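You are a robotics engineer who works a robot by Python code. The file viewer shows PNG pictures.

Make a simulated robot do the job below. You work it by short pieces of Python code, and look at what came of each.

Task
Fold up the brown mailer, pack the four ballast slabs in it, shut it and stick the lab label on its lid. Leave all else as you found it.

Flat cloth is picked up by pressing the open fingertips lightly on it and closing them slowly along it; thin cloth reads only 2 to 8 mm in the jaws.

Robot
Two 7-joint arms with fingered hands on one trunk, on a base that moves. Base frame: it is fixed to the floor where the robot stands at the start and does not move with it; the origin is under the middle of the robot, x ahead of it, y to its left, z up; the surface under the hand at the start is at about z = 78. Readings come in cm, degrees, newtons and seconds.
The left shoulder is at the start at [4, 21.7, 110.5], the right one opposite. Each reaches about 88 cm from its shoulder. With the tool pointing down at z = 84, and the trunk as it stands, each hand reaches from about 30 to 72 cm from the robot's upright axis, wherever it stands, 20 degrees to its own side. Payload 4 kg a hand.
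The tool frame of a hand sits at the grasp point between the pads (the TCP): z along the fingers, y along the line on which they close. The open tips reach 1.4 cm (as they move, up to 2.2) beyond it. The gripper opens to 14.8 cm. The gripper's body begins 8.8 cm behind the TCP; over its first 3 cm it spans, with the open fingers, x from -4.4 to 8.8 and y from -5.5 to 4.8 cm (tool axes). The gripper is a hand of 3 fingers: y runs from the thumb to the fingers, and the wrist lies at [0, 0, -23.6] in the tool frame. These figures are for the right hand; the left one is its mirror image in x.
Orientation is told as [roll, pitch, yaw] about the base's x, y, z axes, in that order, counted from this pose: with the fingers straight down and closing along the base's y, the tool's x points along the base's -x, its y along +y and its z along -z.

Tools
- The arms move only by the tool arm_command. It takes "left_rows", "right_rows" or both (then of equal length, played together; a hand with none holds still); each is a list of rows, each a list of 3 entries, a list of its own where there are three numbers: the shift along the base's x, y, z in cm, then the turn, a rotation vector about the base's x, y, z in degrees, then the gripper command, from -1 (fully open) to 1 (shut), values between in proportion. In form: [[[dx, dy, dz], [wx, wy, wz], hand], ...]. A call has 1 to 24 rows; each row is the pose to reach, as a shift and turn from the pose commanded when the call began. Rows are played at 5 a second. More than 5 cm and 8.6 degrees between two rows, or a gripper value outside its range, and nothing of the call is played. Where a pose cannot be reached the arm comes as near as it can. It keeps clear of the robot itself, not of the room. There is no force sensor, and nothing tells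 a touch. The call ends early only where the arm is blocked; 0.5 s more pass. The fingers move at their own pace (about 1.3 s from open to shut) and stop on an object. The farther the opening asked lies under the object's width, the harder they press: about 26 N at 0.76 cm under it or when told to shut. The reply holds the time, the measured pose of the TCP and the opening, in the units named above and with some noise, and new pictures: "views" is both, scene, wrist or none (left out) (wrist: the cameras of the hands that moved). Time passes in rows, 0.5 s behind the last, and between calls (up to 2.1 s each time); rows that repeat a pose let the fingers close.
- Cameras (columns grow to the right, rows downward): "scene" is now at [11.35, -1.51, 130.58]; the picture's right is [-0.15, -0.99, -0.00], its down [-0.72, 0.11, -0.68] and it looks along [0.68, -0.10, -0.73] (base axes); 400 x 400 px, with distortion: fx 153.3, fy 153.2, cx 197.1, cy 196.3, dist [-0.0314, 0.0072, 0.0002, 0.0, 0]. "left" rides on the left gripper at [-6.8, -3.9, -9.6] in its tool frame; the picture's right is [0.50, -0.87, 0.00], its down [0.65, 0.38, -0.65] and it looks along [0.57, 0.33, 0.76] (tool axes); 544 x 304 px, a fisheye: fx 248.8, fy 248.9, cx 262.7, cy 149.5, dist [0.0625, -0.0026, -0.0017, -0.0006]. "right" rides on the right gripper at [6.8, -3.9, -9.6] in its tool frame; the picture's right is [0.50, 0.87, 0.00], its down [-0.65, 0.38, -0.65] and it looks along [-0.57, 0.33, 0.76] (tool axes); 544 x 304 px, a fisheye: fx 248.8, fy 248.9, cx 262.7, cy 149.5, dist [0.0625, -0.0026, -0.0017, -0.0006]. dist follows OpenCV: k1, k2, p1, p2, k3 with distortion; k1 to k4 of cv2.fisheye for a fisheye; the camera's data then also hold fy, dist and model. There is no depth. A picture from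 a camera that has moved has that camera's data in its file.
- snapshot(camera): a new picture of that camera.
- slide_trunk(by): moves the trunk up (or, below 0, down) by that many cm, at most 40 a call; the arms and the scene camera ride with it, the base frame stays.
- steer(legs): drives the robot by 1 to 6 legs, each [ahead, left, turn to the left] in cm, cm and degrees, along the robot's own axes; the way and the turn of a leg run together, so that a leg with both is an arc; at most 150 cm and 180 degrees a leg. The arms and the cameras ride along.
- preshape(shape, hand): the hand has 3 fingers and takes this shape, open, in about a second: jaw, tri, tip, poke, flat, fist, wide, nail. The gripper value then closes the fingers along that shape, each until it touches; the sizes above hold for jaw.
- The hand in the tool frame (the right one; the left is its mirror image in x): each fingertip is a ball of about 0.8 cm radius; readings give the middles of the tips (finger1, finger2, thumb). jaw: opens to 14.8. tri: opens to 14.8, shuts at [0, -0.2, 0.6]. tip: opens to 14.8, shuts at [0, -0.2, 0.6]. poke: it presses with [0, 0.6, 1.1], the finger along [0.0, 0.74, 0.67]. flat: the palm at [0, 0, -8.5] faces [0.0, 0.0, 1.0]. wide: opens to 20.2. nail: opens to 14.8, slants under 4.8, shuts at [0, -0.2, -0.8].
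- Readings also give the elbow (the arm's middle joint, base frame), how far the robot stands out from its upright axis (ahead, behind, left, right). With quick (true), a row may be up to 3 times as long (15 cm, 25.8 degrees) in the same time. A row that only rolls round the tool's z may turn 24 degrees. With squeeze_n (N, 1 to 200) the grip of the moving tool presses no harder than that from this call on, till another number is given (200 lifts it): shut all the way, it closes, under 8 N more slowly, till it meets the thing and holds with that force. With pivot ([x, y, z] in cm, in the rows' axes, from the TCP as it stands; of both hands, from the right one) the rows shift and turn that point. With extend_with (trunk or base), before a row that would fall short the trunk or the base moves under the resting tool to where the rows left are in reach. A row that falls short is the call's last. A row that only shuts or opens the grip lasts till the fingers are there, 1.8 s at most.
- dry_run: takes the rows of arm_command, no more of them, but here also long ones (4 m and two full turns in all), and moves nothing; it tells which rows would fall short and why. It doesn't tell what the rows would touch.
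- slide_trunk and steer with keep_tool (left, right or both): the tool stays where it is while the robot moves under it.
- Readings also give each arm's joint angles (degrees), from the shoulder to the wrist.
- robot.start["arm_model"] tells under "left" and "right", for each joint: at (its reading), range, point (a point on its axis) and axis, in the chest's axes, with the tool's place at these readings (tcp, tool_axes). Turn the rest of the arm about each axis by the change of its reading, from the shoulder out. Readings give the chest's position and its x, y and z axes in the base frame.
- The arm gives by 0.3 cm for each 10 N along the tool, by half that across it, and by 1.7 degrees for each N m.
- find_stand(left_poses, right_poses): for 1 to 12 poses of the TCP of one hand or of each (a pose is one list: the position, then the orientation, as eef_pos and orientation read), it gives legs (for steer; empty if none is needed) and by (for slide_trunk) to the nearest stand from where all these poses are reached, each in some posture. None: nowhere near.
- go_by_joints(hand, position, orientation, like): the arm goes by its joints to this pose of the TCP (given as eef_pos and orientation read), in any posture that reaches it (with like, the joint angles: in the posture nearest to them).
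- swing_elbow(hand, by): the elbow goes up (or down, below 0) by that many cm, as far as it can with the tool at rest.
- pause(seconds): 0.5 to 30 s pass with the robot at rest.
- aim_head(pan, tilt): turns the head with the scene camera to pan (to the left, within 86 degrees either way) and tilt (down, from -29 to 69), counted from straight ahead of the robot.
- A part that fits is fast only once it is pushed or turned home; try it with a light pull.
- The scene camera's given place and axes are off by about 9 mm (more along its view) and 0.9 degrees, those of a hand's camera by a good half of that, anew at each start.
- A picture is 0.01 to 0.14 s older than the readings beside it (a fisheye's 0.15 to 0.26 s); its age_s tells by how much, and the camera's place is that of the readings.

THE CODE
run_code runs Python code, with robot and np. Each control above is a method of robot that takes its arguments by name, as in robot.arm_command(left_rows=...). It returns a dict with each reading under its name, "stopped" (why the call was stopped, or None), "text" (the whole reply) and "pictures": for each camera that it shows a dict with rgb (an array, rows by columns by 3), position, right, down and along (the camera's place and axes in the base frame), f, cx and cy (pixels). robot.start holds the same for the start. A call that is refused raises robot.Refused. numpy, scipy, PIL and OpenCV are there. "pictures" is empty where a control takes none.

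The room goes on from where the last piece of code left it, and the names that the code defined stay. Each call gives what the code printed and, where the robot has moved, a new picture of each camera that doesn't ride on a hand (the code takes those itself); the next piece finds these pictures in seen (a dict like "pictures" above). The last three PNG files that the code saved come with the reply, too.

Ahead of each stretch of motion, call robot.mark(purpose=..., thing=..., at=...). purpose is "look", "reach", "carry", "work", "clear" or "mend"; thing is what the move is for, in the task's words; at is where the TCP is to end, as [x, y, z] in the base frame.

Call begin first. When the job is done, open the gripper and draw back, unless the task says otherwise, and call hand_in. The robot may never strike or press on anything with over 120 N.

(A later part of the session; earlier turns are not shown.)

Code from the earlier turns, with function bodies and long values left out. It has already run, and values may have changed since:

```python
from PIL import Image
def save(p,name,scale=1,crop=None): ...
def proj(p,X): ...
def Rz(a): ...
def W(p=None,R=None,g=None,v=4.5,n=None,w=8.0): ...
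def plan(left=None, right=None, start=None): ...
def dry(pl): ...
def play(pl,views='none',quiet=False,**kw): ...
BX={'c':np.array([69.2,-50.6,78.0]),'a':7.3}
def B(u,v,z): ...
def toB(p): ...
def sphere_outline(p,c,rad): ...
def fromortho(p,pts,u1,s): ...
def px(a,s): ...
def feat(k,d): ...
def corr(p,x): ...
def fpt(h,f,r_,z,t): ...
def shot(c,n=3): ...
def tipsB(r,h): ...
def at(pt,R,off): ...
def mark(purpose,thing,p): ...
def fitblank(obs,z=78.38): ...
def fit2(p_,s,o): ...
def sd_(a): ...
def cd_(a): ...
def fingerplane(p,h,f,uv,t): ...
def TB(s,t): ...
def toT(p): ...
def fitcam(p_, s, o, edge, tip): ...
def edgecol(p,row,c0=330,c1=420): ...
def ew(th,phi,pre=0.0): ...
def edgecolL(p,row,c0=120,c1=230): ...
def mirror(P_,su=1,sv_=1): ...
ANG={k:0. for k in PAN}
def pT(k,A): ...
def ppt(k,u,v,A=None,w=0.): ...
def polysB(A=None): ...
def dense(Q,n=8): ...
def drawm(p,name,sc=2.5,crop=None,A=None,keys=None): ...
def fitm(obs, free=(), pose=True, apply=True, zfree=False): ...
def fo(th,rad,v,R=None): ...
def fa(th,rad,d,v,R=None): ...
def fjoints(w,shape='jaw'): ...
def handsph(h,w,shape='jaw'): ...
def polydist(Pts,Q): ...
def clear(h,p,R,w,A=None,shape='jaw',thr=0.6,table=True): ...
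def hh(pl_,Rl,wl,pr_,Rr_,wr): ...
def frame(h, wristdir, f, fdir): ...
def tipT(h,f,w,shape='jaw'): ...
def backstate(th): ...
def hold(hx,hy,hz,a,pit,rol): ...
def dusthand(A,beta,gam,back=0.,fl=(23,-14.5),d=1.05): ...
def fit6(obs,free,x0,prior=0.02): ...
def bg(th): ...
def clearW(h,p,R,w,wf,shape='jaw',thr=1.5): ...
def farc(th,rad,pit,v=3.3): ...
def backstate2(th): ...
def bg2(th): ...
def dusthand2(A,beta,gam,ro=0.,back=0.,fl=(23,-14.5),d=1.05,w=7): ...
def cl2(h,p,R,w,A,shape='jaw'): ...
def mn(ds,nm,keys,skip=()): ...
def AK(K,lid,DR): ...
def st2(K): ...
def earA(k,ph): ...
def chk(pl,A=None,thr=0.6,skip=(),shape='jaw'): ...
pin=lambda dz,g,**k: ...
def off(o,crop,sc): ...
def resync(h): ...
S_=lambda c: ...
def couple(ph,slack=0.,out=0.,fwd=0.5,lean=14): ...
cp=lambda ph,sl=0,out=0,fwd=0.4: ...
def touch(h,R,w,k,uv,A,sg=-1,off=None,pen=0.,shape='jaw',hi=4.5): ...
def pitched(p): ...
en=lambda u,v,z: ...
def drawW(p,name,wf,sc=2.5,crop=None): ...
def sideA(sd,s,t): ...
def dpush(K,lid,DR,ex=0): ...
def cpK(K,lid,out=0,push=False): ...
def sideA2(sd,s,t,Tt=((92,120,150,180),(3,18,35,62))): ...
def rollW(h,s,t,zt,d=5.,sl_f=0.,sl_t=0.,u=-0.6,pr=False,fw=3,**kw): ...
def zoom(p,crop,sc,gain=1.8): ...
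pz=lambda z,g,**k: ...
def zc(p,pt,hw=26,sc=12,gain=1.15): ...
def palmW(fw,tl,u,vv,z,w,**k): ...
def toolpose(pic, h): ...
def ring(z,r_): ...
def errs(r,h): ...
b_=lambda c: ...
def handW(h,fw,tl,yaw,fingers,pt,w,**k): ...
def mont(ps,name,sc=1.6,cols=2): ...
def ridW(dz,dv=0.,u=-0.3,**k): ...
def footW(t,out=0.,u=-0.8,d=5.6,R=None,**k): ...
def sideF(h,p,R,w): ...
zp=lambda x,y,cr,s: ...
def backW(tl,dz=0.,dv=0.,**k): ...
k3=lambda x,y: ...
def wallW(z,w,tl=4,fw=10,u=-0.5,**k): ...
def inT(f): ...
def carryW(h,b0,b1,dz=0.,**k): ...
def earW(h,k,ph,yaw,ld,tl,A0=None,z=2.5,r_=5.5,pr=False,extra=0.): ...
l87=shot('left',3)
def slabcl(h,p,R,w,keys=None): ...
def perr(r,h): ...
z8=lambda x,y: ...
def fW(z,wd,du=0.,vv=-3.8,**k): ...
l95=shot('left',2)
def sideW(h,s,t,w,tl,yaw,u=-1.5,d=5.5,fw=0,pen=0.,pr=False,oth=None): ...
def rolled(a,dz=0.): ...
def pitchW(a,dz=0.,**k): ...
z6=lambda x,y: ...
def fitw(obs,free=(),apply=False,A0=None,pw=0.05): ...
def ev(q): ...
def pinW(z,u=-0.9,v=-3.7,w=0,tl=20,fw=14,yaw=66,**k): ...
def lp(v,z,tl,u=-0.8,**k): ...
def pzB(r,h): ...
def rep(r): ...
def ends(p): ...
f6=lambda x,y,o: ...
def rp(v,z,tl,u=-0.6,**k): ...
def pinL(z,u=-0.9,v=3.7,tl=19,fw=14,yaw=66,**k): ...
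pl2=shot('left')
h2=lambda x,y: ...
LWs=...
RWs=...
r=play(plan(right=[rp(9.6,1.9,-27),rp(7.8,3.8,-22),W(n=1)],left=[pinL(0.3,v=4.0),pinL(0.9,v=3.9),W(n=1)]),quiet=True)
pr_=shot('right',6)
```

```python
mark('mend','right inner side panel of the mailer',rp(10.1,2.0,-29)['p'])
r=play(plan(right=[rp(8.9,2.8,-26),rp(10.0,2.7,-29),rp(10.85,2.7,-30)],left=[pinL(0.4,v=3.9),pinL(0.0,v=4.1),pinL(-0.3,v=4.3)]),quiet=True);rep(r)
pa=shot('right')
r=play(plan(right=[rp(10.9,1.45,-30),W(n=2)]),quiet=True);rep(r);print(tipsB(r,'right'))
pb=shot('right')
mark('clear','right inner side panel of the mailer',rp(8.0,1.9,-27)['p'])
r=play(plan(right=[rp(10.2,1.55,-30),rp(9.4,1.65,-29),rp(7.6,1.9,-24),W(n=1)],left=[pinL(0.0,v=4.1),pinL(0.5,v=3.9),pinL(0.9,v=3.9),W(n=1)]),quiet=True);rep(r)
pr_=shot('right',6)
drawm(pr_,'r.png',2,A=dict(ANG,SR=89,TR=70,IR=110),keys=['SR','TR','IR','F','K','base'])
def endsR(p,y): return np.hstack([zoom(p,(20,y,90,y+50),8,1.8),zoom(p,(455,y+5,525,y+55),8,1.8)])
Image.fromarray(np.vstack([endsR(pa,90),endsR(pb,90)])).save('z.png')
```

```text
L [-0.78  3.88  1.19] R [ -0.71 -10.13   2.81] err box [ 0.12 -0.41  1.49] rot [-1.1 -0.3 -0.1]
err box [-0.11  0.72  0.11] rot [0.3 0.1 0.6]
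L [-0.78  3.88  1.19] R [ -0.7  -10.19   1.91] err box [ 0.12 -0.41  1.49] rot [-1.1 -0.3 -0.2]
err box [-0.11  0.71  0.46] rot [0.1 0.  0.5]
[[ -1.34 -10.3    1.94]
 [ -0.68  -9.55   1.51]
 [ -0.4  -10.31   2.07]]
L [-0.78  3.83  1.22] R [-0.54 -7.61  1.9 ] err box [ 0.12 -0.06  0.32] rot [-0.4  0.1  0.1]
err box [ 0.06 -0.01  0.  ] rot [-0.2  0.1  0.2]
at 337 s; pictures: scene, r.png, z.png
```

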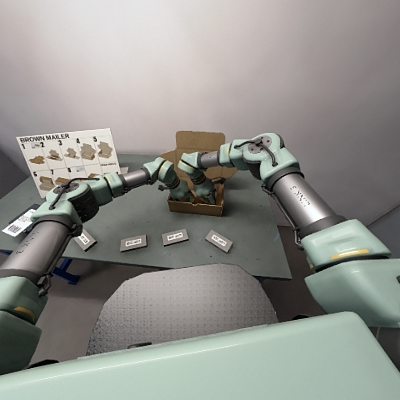

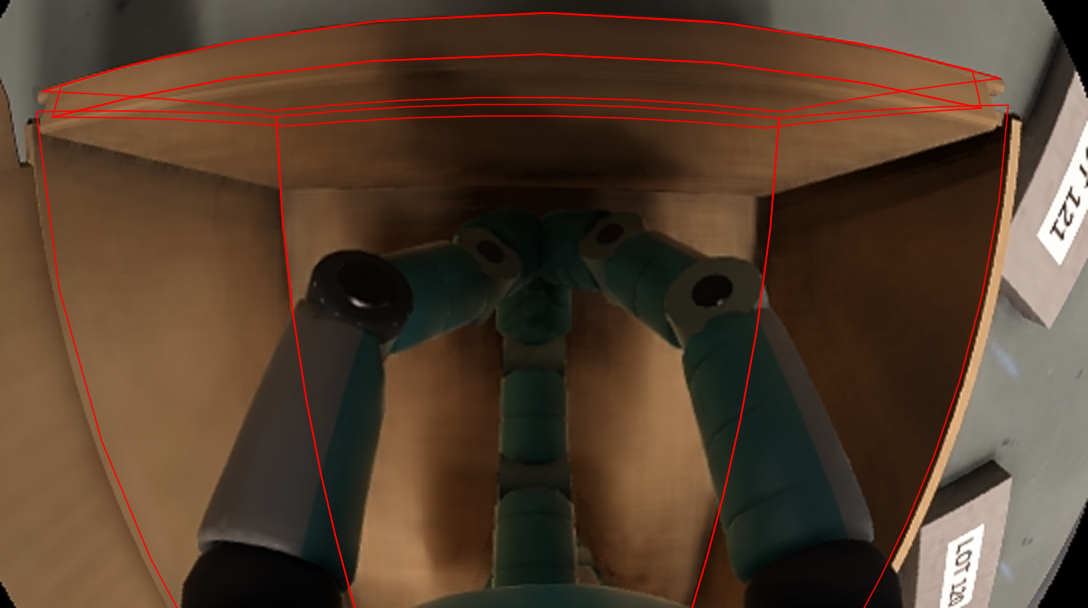

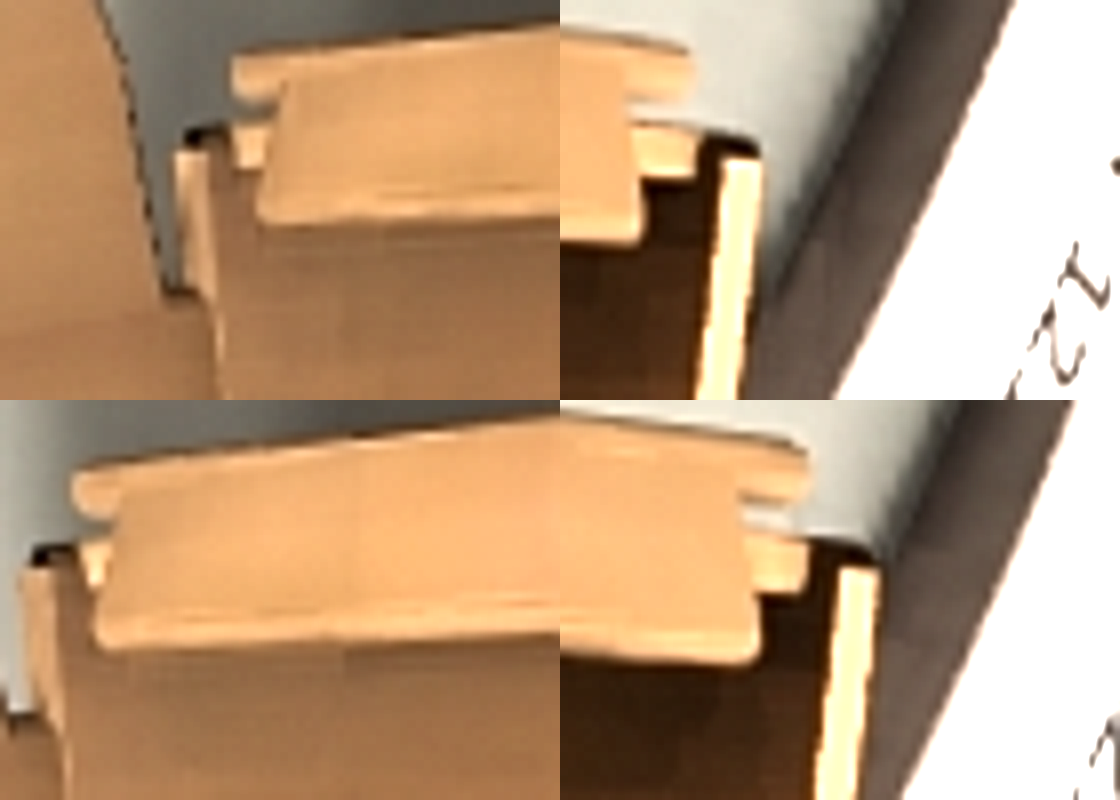

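```python
z8_=lambda x,y,o:(o[0]+x/8,o[1]+y/8)
oB=(20,90);oF=(455,95)
obs=[('K',16.1,-11.55,0,z8_(38,170,oB)),('SR',7.8,-20.1,0,z8_(75,90,oB)),('TR',7.2,-20.25,-.125,z8_(125,95,oB)),('IR',7.2,-20.7,-.125,z8_(97,243,oB)),
     ('F',-15.97,-11.55,0,z8_(860-560,170,oF)),('SR',-7.8,-20.1,0,z8_(808-560,78,oF)),('TR',-7.2,-20.25,-.125,z8_(738-560,85,oF)),('IR',-7.2,-20.7,-.125,z8_(758-560,258,oF))]
b0=dict(c=BX['c'].copy(),a=BX['a']);A0=dict(ANG)
A1=fitw([(pb,obs)],['F','K','SR','TR'],A0=dict(ANG,SR=89,TR=70,IR=110),apply=True)
print('right tips rel',np.round([toB(np.array([*(b0['c']+Rz(b0['a'])@np.array(t))])) for t in [[-1.34,-10.3,1.94],[-0.4,-10.31,2.07]]],2))
drawm(pb,'r.png',2,keys=['SR','TR','IR','F','K','base'])
BX.update(b0);ANG.update(A0)
oB=(460,90);oF=(20,90)
obs=[('K',16.1,11.55,0,z8_(975-560,852-480,oB)),('SL',7.8,20.1,0,z8_(948-560,770-480,oB)),('TL',7.2,20.25,-.125,z8_(905-560,778-480,oB)),('IL',7.2,20.7,-.125,z8_(920-560,920-480,oB)),
     ('F',-15.97,11.55,0,z8_(112,857-480,oF)),('SL',-7.8,20.1,0,z8_(155,757-480,oF)),('TL',-7.2,20.25,-.125,z8_(232,770-480,oF)),('IL',-7.2,20.7,-.125,z8_(217,948-480,oF))]
A1=fitw([(pl2,obs)],['F','K','SL','TL'],A0=dict(ANG,SL=89,TL=70,IL=110),apply=True)
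print('left PZ rel',np.round(toB(np.array([67.64,-59.18,78])+Rz(-9.5)@np.array([-1.16,10.24,1.77])),2))
BX.update(b0);ANG.update(A0)
Image.fromarray(zoom(pr_,(120,50,420,130),4,2.2)).save('z.png')
```

```text
pose [ 67.47 -58.7 ] -9.34 {'F': 86.6, 'K': 87.1, 'SR': 89.2, 'TR': 58.5} dz [-0.01] res [-0.  -0.3  0.3  0.6 -0.8  0.8  0.3 -1.4 -0.   0.2  1.   0.6  0.   0.1 -0.6 -1.6]
right tips rel [[ -1.2  -10.57   1.94]
 [ -0.26 -10.58   2.07]]
pose [ 67.52 -59.33] -9.53 {'F': 86.6, 'K': 87.4, 'SL': 88.8, 'TL': 58.9} dz [0.12] res [ 0.  -0.  -0.3 -0.1  0.2  0.5  0.1 -0.3  0.   0.  -0.3  0.2 -0.   0.4  0.3 -0.9]
left PZ rel [-1.07 10.41  1.77]
at 337 s; pictures: r.png, z.png
```

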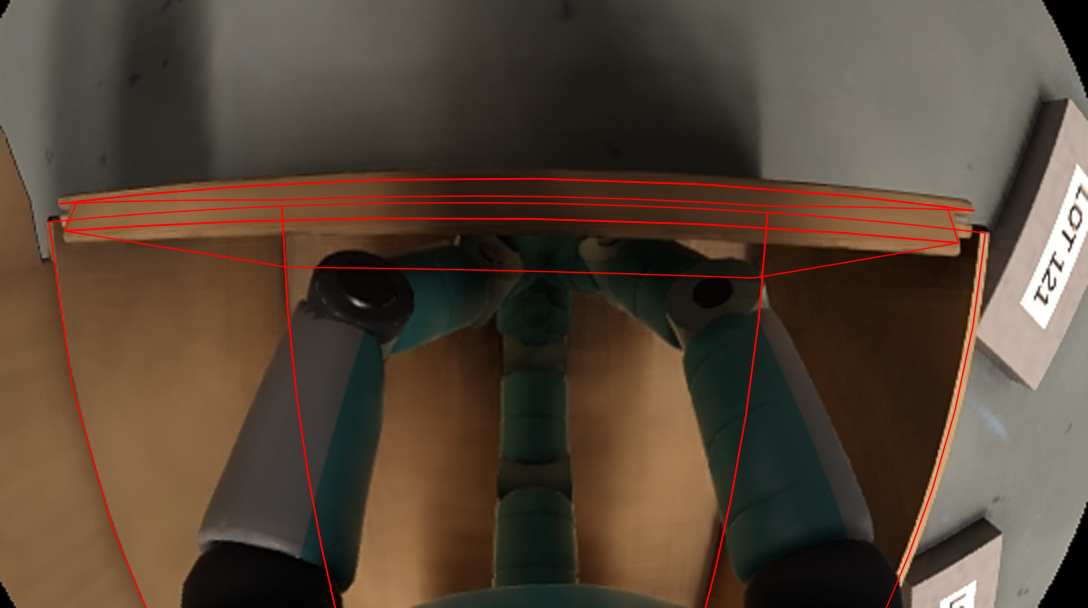

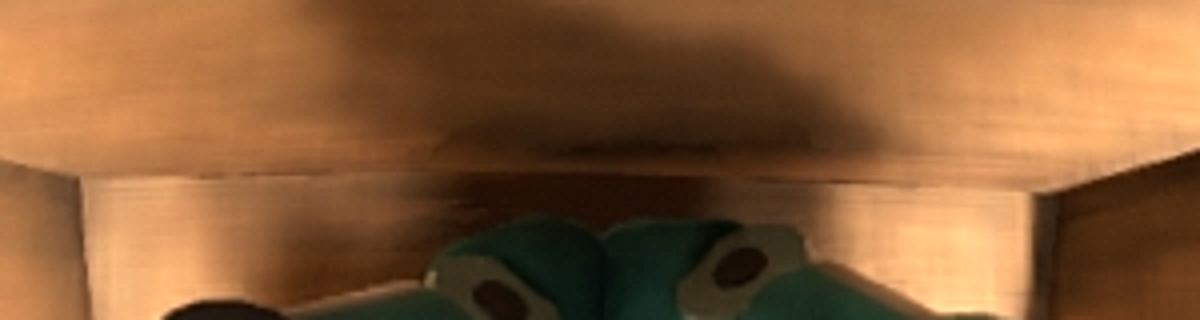

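```python
a=zoom(pr_,(0,30,170,110),6,1.8);b=zoom(pr_,(360,30,530,110),6,1.8)
Image.fromarray(np.vstack([a,b])).save('z.png')
```

```text
at 337 s; pictures: z.png
```

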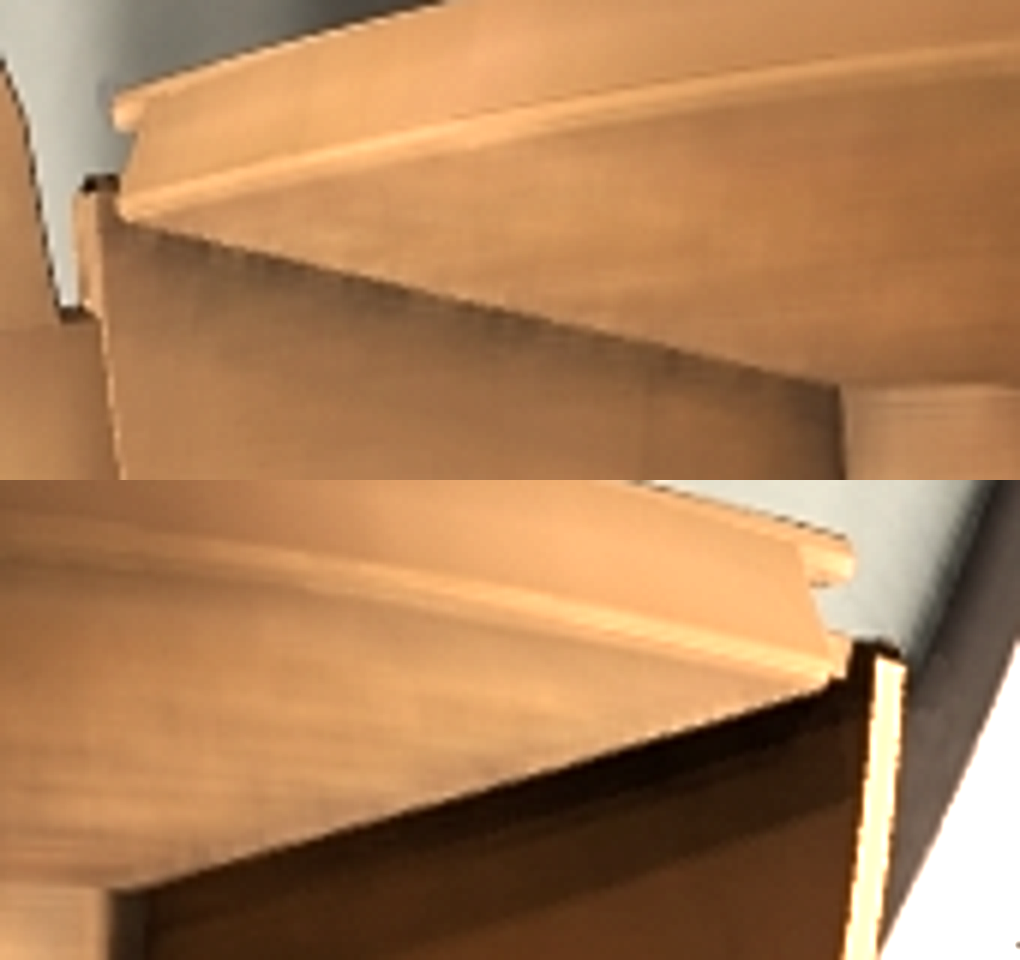

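```python
oB=(0,30);oF=(360,30)
obs=[('K',16.1,-11.55,0,f6(85,192,oB)),('SR',7.8,-20.1,0,f6(112,112,oB)),('TR',7.2,-20.15,-.125,f6(143,105,oB)),('TR',7.2,-20.7,-.125,f6(122,192,oB)),('IR',7.2,-20.7,-.125,f6(120,216,oB)),('IR',7.13,-28.9,-.125,f6(835,385,oB)),
     ('F',-15.97,-11.55,0,f6(890,660-480,oF)),('SR',-7.8,-20.1,0,f6(852,560-480,oF)),('TR',-7.2,-20.15,-.125,f6(800,548-480,oF)),('TR',-7.2,-20.7,-.125,f6(830,655-480,oF)),('IR',-7.2,-20.7,-.125,f6(828,682-480,oF)),('IR',-7.13,-28.9,-.125,f6(143,889-480,oF))]
BXL=dict(c=BX['c'].copy(),a=BX['a'])
A1=fitw([(pr_,obs)],['F','K','SR','TR','IR'],A0=dict(ANG,SR=89,TR=55,IR=108),apply=True)
BXR=dict(c=BX['c'].copy(),a=BX['a'])
crest=ppt('IR',0,-20.7,ANG,-.125);print(np.round(crest,2),np.round(ppt('TR',0,-20.7,ANG,-.125),2),np.round(ppt('IR',0,-29.2,ANG),2))
def pryW(out=0.,dz=0.,u=-0.6,**k): return handW('right',4,8,60,['f1','th'],(u,crest[1]+0.51-out,crest[2]+0.61+dz),0,**k)
def pinL2(z,v=2.6,u=-0.8,**k): return handW('left',8,2,60,None,(u,v,z),0,**k)
RW=[rp(6.8,6.0,-16),rp(7.4,10.5,-4),pryW(-0.6,1.4),pryW(0,0.3)]
LW=[pinL(1.8,v=3.8),handW('left',11,14,63,None,(-0.8,3.6,2.2),0),pinL2(1.8,v=2.9),pinL2(1.1)]
pl=plan(left=LW,right=RW);chk(pl,thr=1.0,skip=('base','table','FE','KE'));d=dry(plan(left=LW+[pinL2(-0.5)],right=RW+[pryW(2,-1.5)]))
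```

```text
pose [ 67.6  -58.77] -9.34 {'F': 86.9, 'K': 87.7, 'SR': 88.8, 'TR': 64.0, 'IR': 104.6} dz [0.16] res [-0.1 -0.2 -0.6  1.5  0.3 -0.7 -1.4 -0.7  1.2  0.5  1.9  0.2 -0.1  0.2  1.7  1.9 -0.2 -0.8  0.3 -1.5 -1.9  0.5 -0.5 -0.1]
[  0.   -11.28   8.95] [  0.   -11.46   9.03] [ 0.   -9.54  0.63]
5  right [ -0.6 -10.5  10.5] {'TR:f1tip': 0.2, 'IR:f1tip': 0.2, 'TR:thtip': 0.3, 'IR:thtip': 0.3, 'TR:f1L1': 0.7, 'IR:f1L1': 0.7, 'SR:f1tip': 0.7}
7 rows; every row is in reach
left fingertips at the last pose, as now bent (base frame): [[66.6, -55.9, 77.5], [67.0, -56.8, 77.4], [67.5, -56.1, 77.6]]
right fingertips at the last pose, as now bent (base frame): [[64.4, -70.9, 86.1], [65.1, -70.2, 86.3], [65.3, -71.2, 86.2]]
at 337 s; pictures: scene
```

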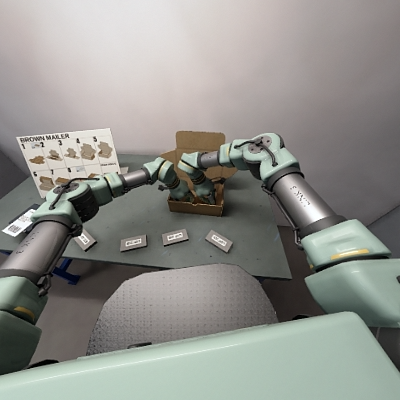

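```python
mark('mend','right inner side panel of the mailer',RW[-1]['p'])
r=play(plan(left=LW+[W(n=1)],right=RW+[W(n=1)]),quiet=True);rep(r)
pl_=shot('left',10);pr_=shot('right',4)
drawm(pl_,'l.png',2,keys=['SR','TR','IR','F','K','base'])
save(pr_,'r.png',2)
c=proj(pl_,np.array([B(0,-9.5,0.6)]))[0];print(c)
Image.fromarray(zoom(pl_,(int(c[0])-75,int(c[1])-35,int(c[0])+75,int(c[1])+45),8,2.4)).save('z.png')
```

```text
L [-0.88  2.49  1.38] R [ -0.65 -10.31   9.93] err box [-0.08 -0.1   0.28] rot [-0.   0.3 -0. ]
err box [-0.05  0.06  0.01] rot [ 0.  -0.1 -0. ]
[266.99 236.88]
at 339 s; pictures: scene, l.png, r.png, z.png
```

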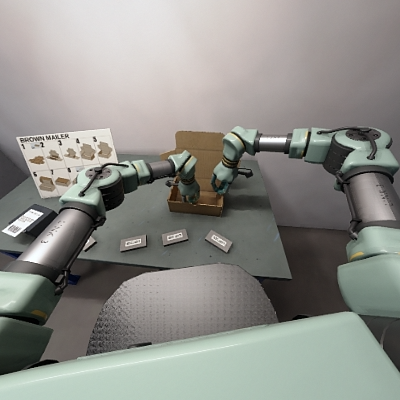

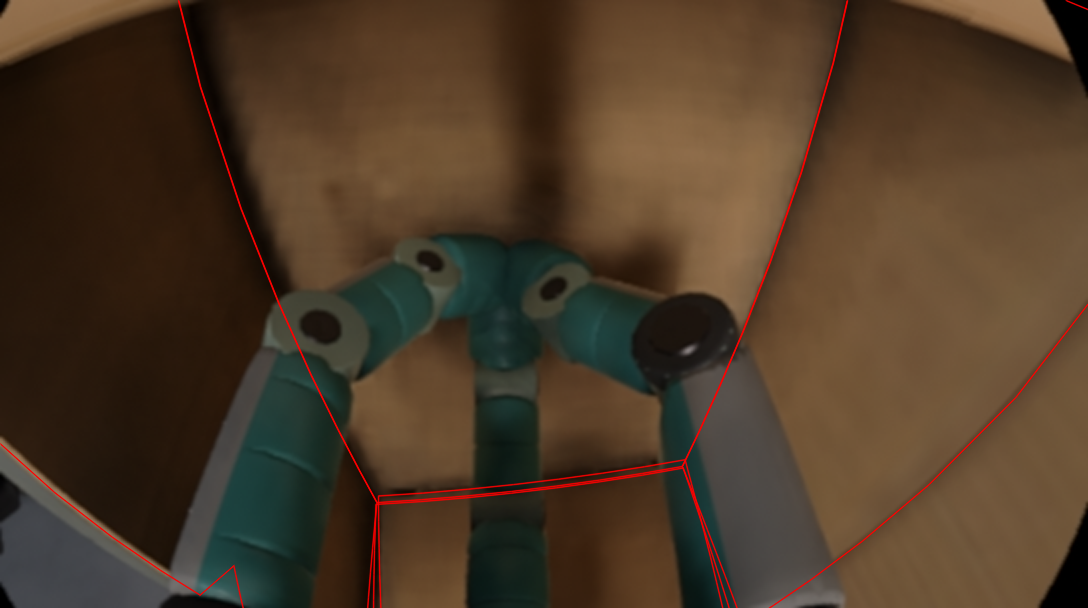

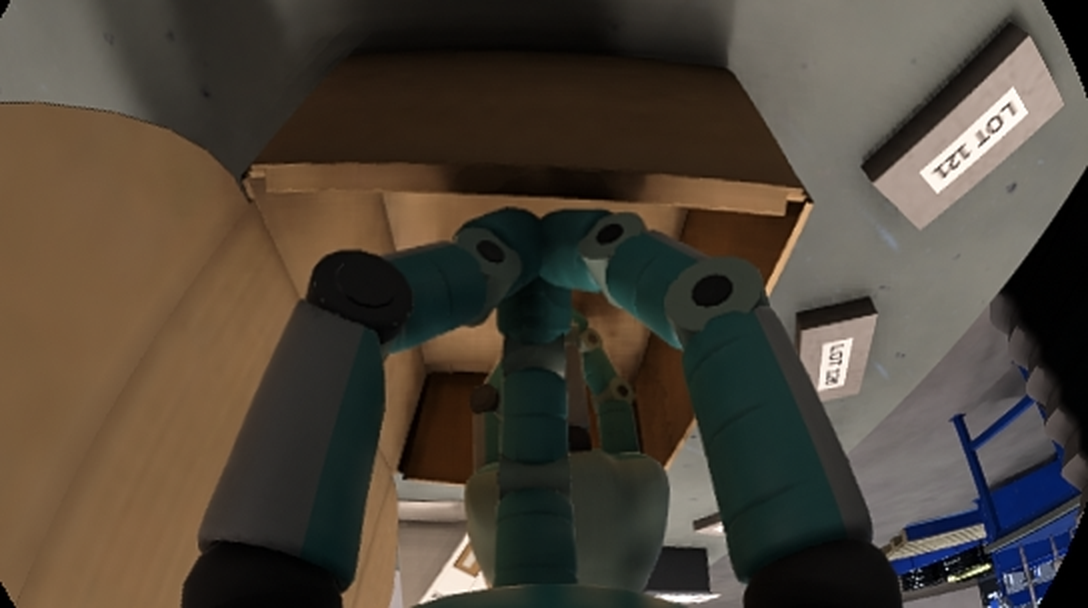

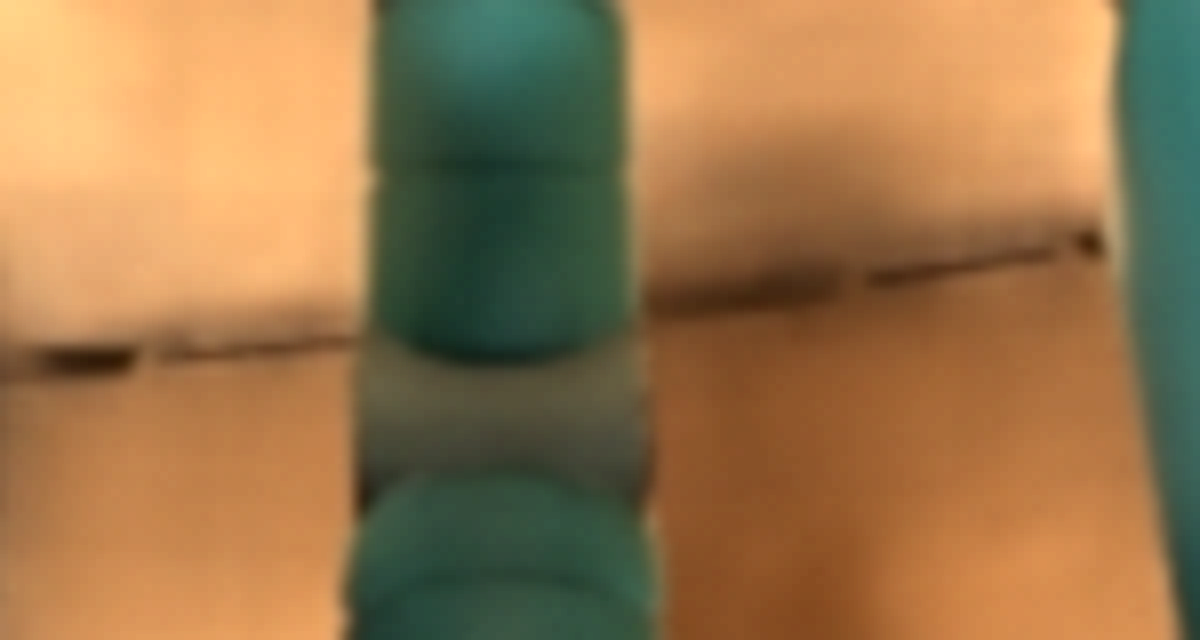

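```python
pr_=shot('right',14);pl_=shot('left',14)
Image.fromarray(zoom(pr_,(200,170,260,200),18,2.6)).save('z.png')
a=zoom(pl_,(185,232,245,257),18,2.4);b=zoom(pl_,(272,220,332,245),18,2.4)
Image.fromarray(np.vstack([a,b])).save('z2.png')
for u in (7.13,5.6,2.5): print(u,np.round(proj(pr_,np.array([B(u,11.03,0.43),B(u,11.03,0.73)]))-[200,170],1)*18)
for u,o in ((-7.13,(185,232)),(-5.6,(185,232)),(5.6,(272,220)),(2.5,(272,220))): print(u,np.round(proj(pl_,np.array([B(*ppt('IR',u,-28.9,ANG,-.125)),B(*ppt('IR',u,-29.2,ANG,-.125))]))-o,1)*18)
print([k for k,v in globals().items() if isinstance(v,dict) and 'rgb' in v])
```

```text
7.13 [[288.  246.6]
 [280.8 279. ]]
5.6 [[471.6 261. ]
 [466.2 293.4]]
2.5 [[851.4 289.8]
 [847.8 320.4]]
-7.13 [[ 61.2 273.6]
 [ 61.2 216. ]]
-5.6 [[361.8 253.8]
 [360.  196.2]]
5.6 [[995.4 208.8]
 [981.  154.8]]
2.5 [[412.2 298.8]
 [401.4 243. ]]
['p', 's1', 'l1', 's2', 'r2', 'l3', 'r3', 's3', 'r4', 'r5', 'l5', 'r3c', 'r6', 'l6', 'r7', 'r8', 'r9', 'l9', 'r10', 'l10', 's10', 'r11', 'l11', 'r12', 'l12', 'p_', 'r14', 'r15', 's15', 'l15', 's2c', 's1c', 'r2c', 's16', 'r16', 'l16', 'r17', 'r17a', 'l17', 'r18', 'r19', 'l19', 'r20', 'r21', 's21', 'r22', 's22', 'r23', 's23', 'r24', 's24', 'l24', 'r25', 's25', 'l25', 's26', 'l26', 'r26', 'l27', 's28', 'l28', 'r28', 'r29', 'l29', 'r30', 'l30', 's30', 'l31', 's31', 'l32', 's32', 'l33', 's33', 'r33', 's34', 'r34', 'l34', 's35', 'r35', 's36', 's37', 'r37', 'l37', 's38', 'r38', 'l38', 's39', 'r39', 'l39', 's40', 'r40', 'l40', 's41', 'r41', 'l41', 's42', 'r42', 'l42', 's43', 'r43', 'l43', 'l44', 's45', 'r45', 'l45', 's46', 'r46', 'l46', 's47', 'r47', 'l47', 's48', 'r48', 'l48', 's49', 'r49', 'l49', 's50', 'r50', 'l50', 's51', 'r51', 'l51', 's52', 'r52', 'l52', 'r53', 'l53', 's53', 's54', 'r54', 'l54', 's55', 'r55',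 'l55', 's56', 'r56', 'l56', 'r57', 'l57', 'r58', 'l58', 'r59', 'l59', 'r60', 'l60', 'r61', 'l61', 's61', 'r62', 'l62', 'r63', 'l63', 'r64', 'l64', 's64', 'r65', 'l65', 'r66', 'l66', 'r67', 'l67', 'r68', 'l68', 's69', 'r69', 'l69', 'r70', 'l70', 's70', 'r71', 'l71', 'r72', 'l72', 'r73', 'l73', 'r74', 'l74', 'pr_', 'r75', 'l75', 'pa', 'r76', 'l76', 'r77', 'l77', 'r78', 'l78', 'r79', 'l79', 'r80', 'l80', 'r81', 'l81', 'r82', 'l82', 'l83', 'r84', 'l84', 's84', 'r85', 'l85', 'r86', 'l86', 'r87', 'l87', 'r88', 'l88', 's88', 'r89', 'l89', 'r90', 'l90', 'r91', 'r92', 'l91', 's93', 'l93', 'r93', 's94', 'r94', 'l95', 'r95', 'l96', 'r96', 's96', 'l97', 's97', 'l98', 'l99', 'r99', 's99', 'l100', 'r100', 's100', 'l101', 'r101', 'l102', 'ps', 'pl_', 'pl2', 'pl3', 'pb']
at 339 s; pictures: z.png, z2.png
```

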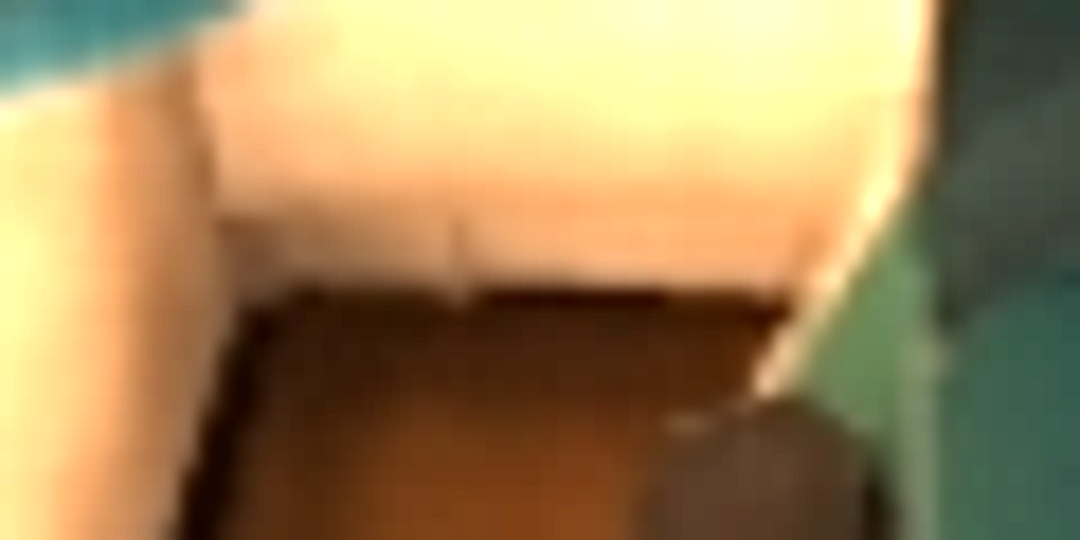

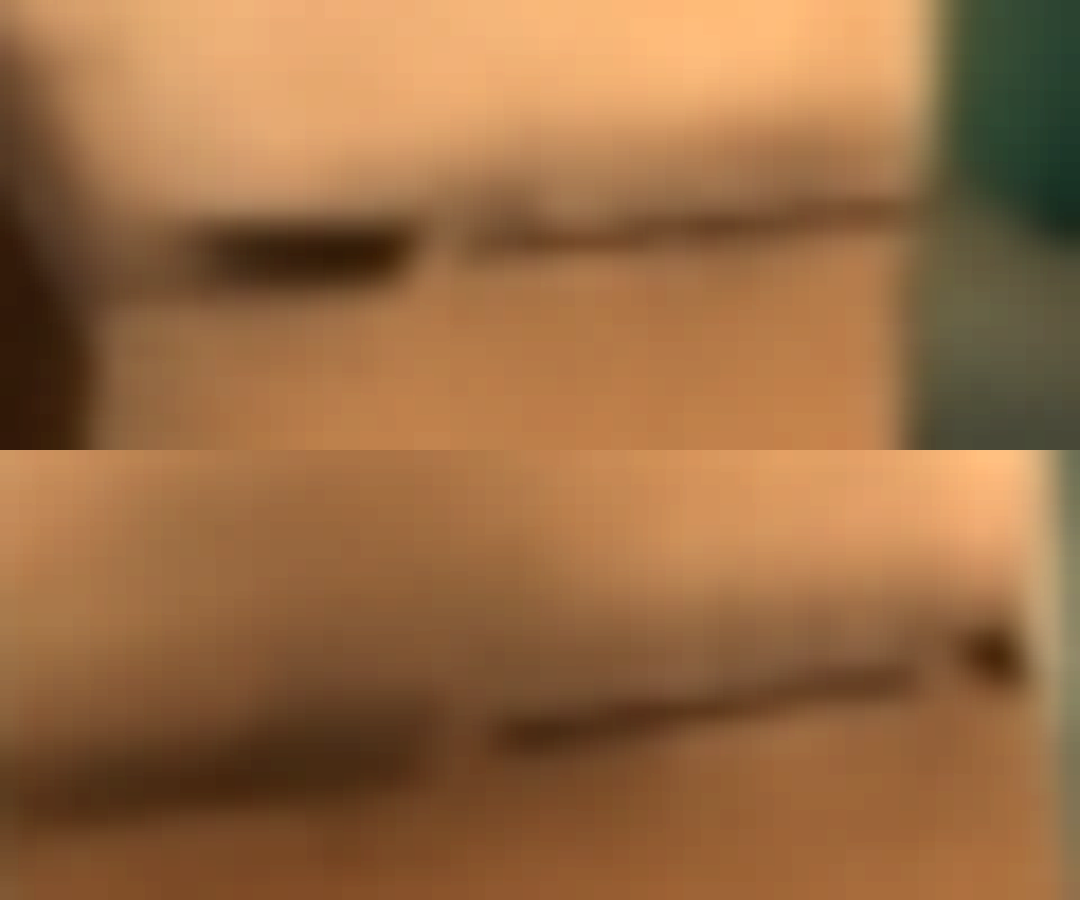

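```python
def lab(p,n):
    im=Image.fromarray(p['rgb']).copy();from PIL import ImageDraw;ImageDraw.Draw(im).text((4,4),n,fill=(255,255,0));return dict(rgb=np.array(im))
names=['l76','l77','l78','l79','l80','l81','l82','l83','l84','l85','l86','l87','l88','l89','l90','l91']
mont([lab(globals()[n],n) for n in names],'m.png',0.8,4)
names=['r93','r94','r95','r96','r99','r100','r101','l93','l95','l96','l97','l98','l99','l100','l101','l102']
mont([lab(globals()[n],n) for n in names],'m2.png',0.8,4)
```

```text
at 339 s; pictures: m.png, m2.png
```

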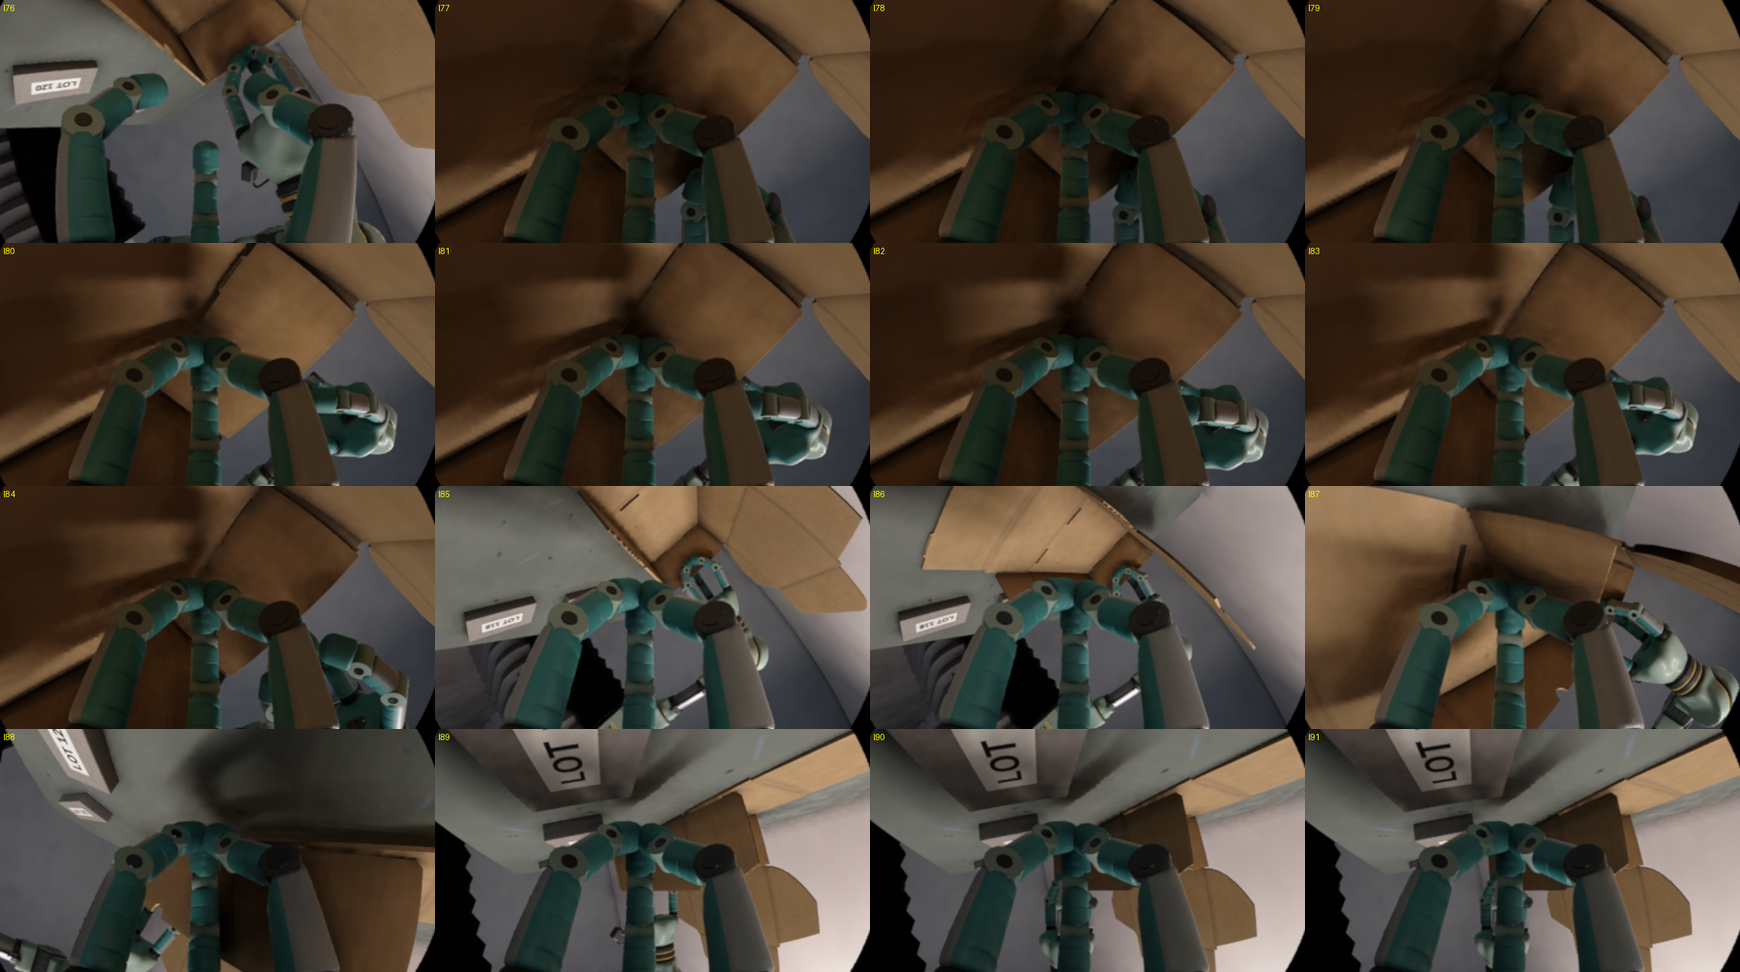

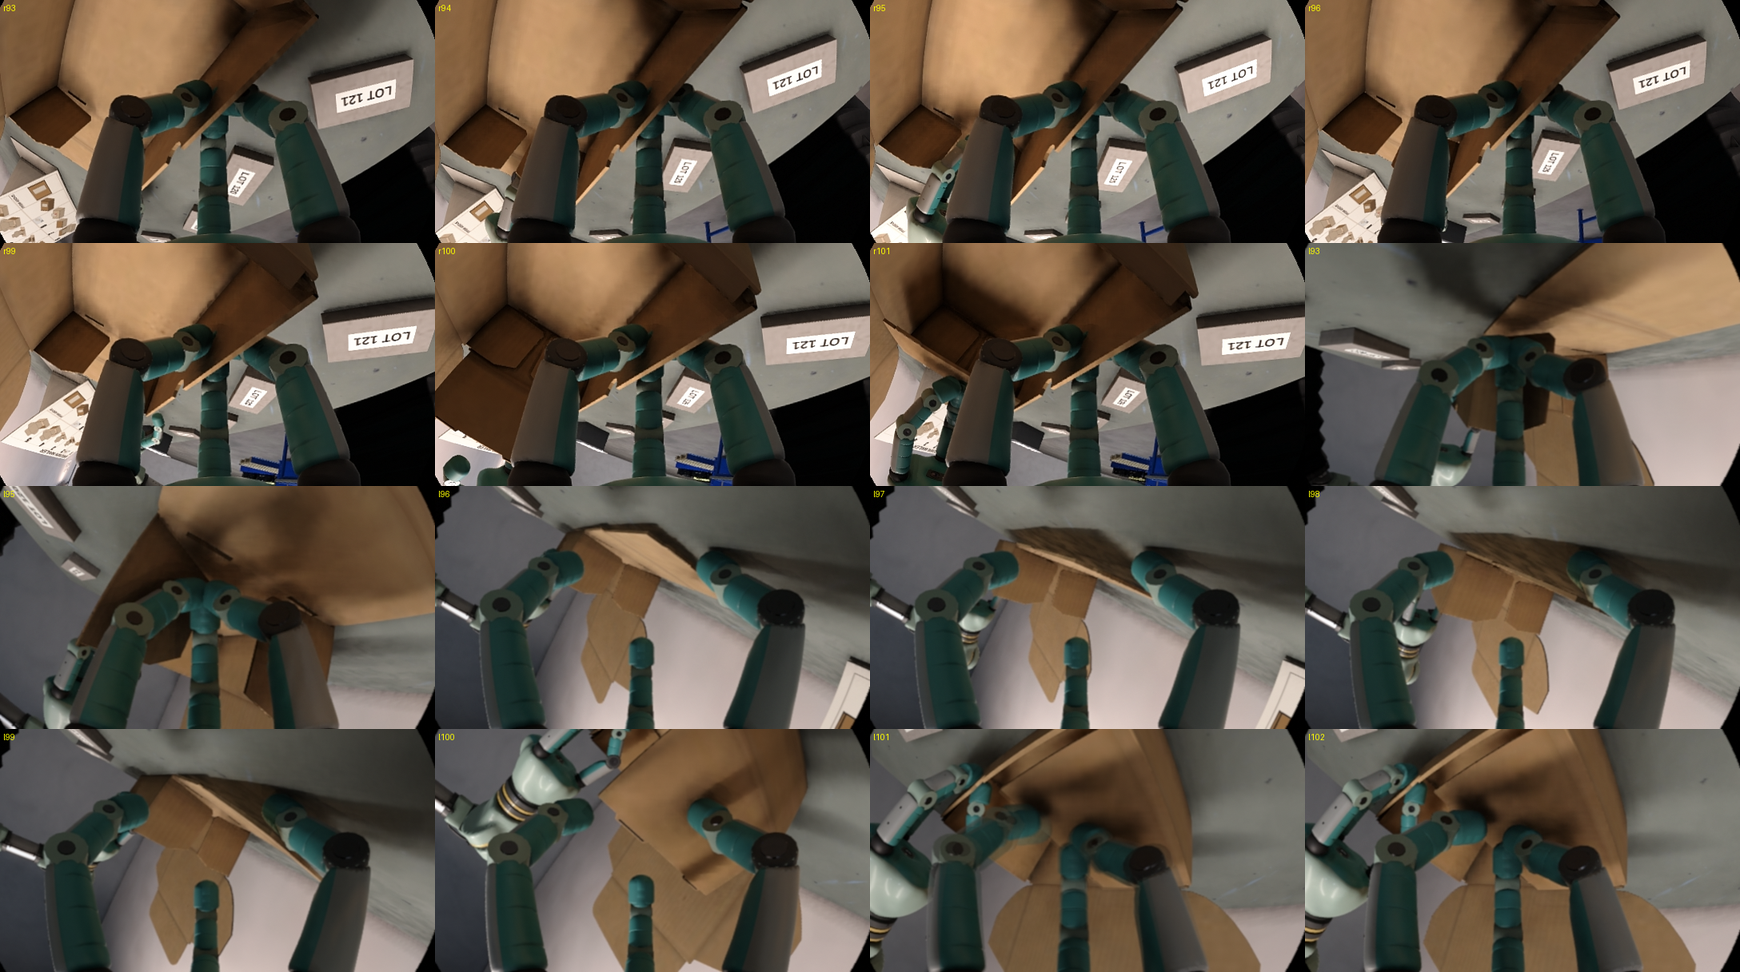

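```python
ims=[zoom(globals()[n],(235,0,335,110),4,3.2) for n in ['l77','l78','l79','l80','l81','l82','l83','l84']]
Image.fromarray(np.vstack([np.hstack(ims[:4]),np.hstack(ims[4:])])).save('m.png')
Image.fromarray(np.hstack([zoom(l87,(160,50,240,140),8,2.8),zoom(l95,(130,30,210,120),8,2.8)])).save('m2.png')
```

```text
at 339 s; pictures: m.png, m2.png
```

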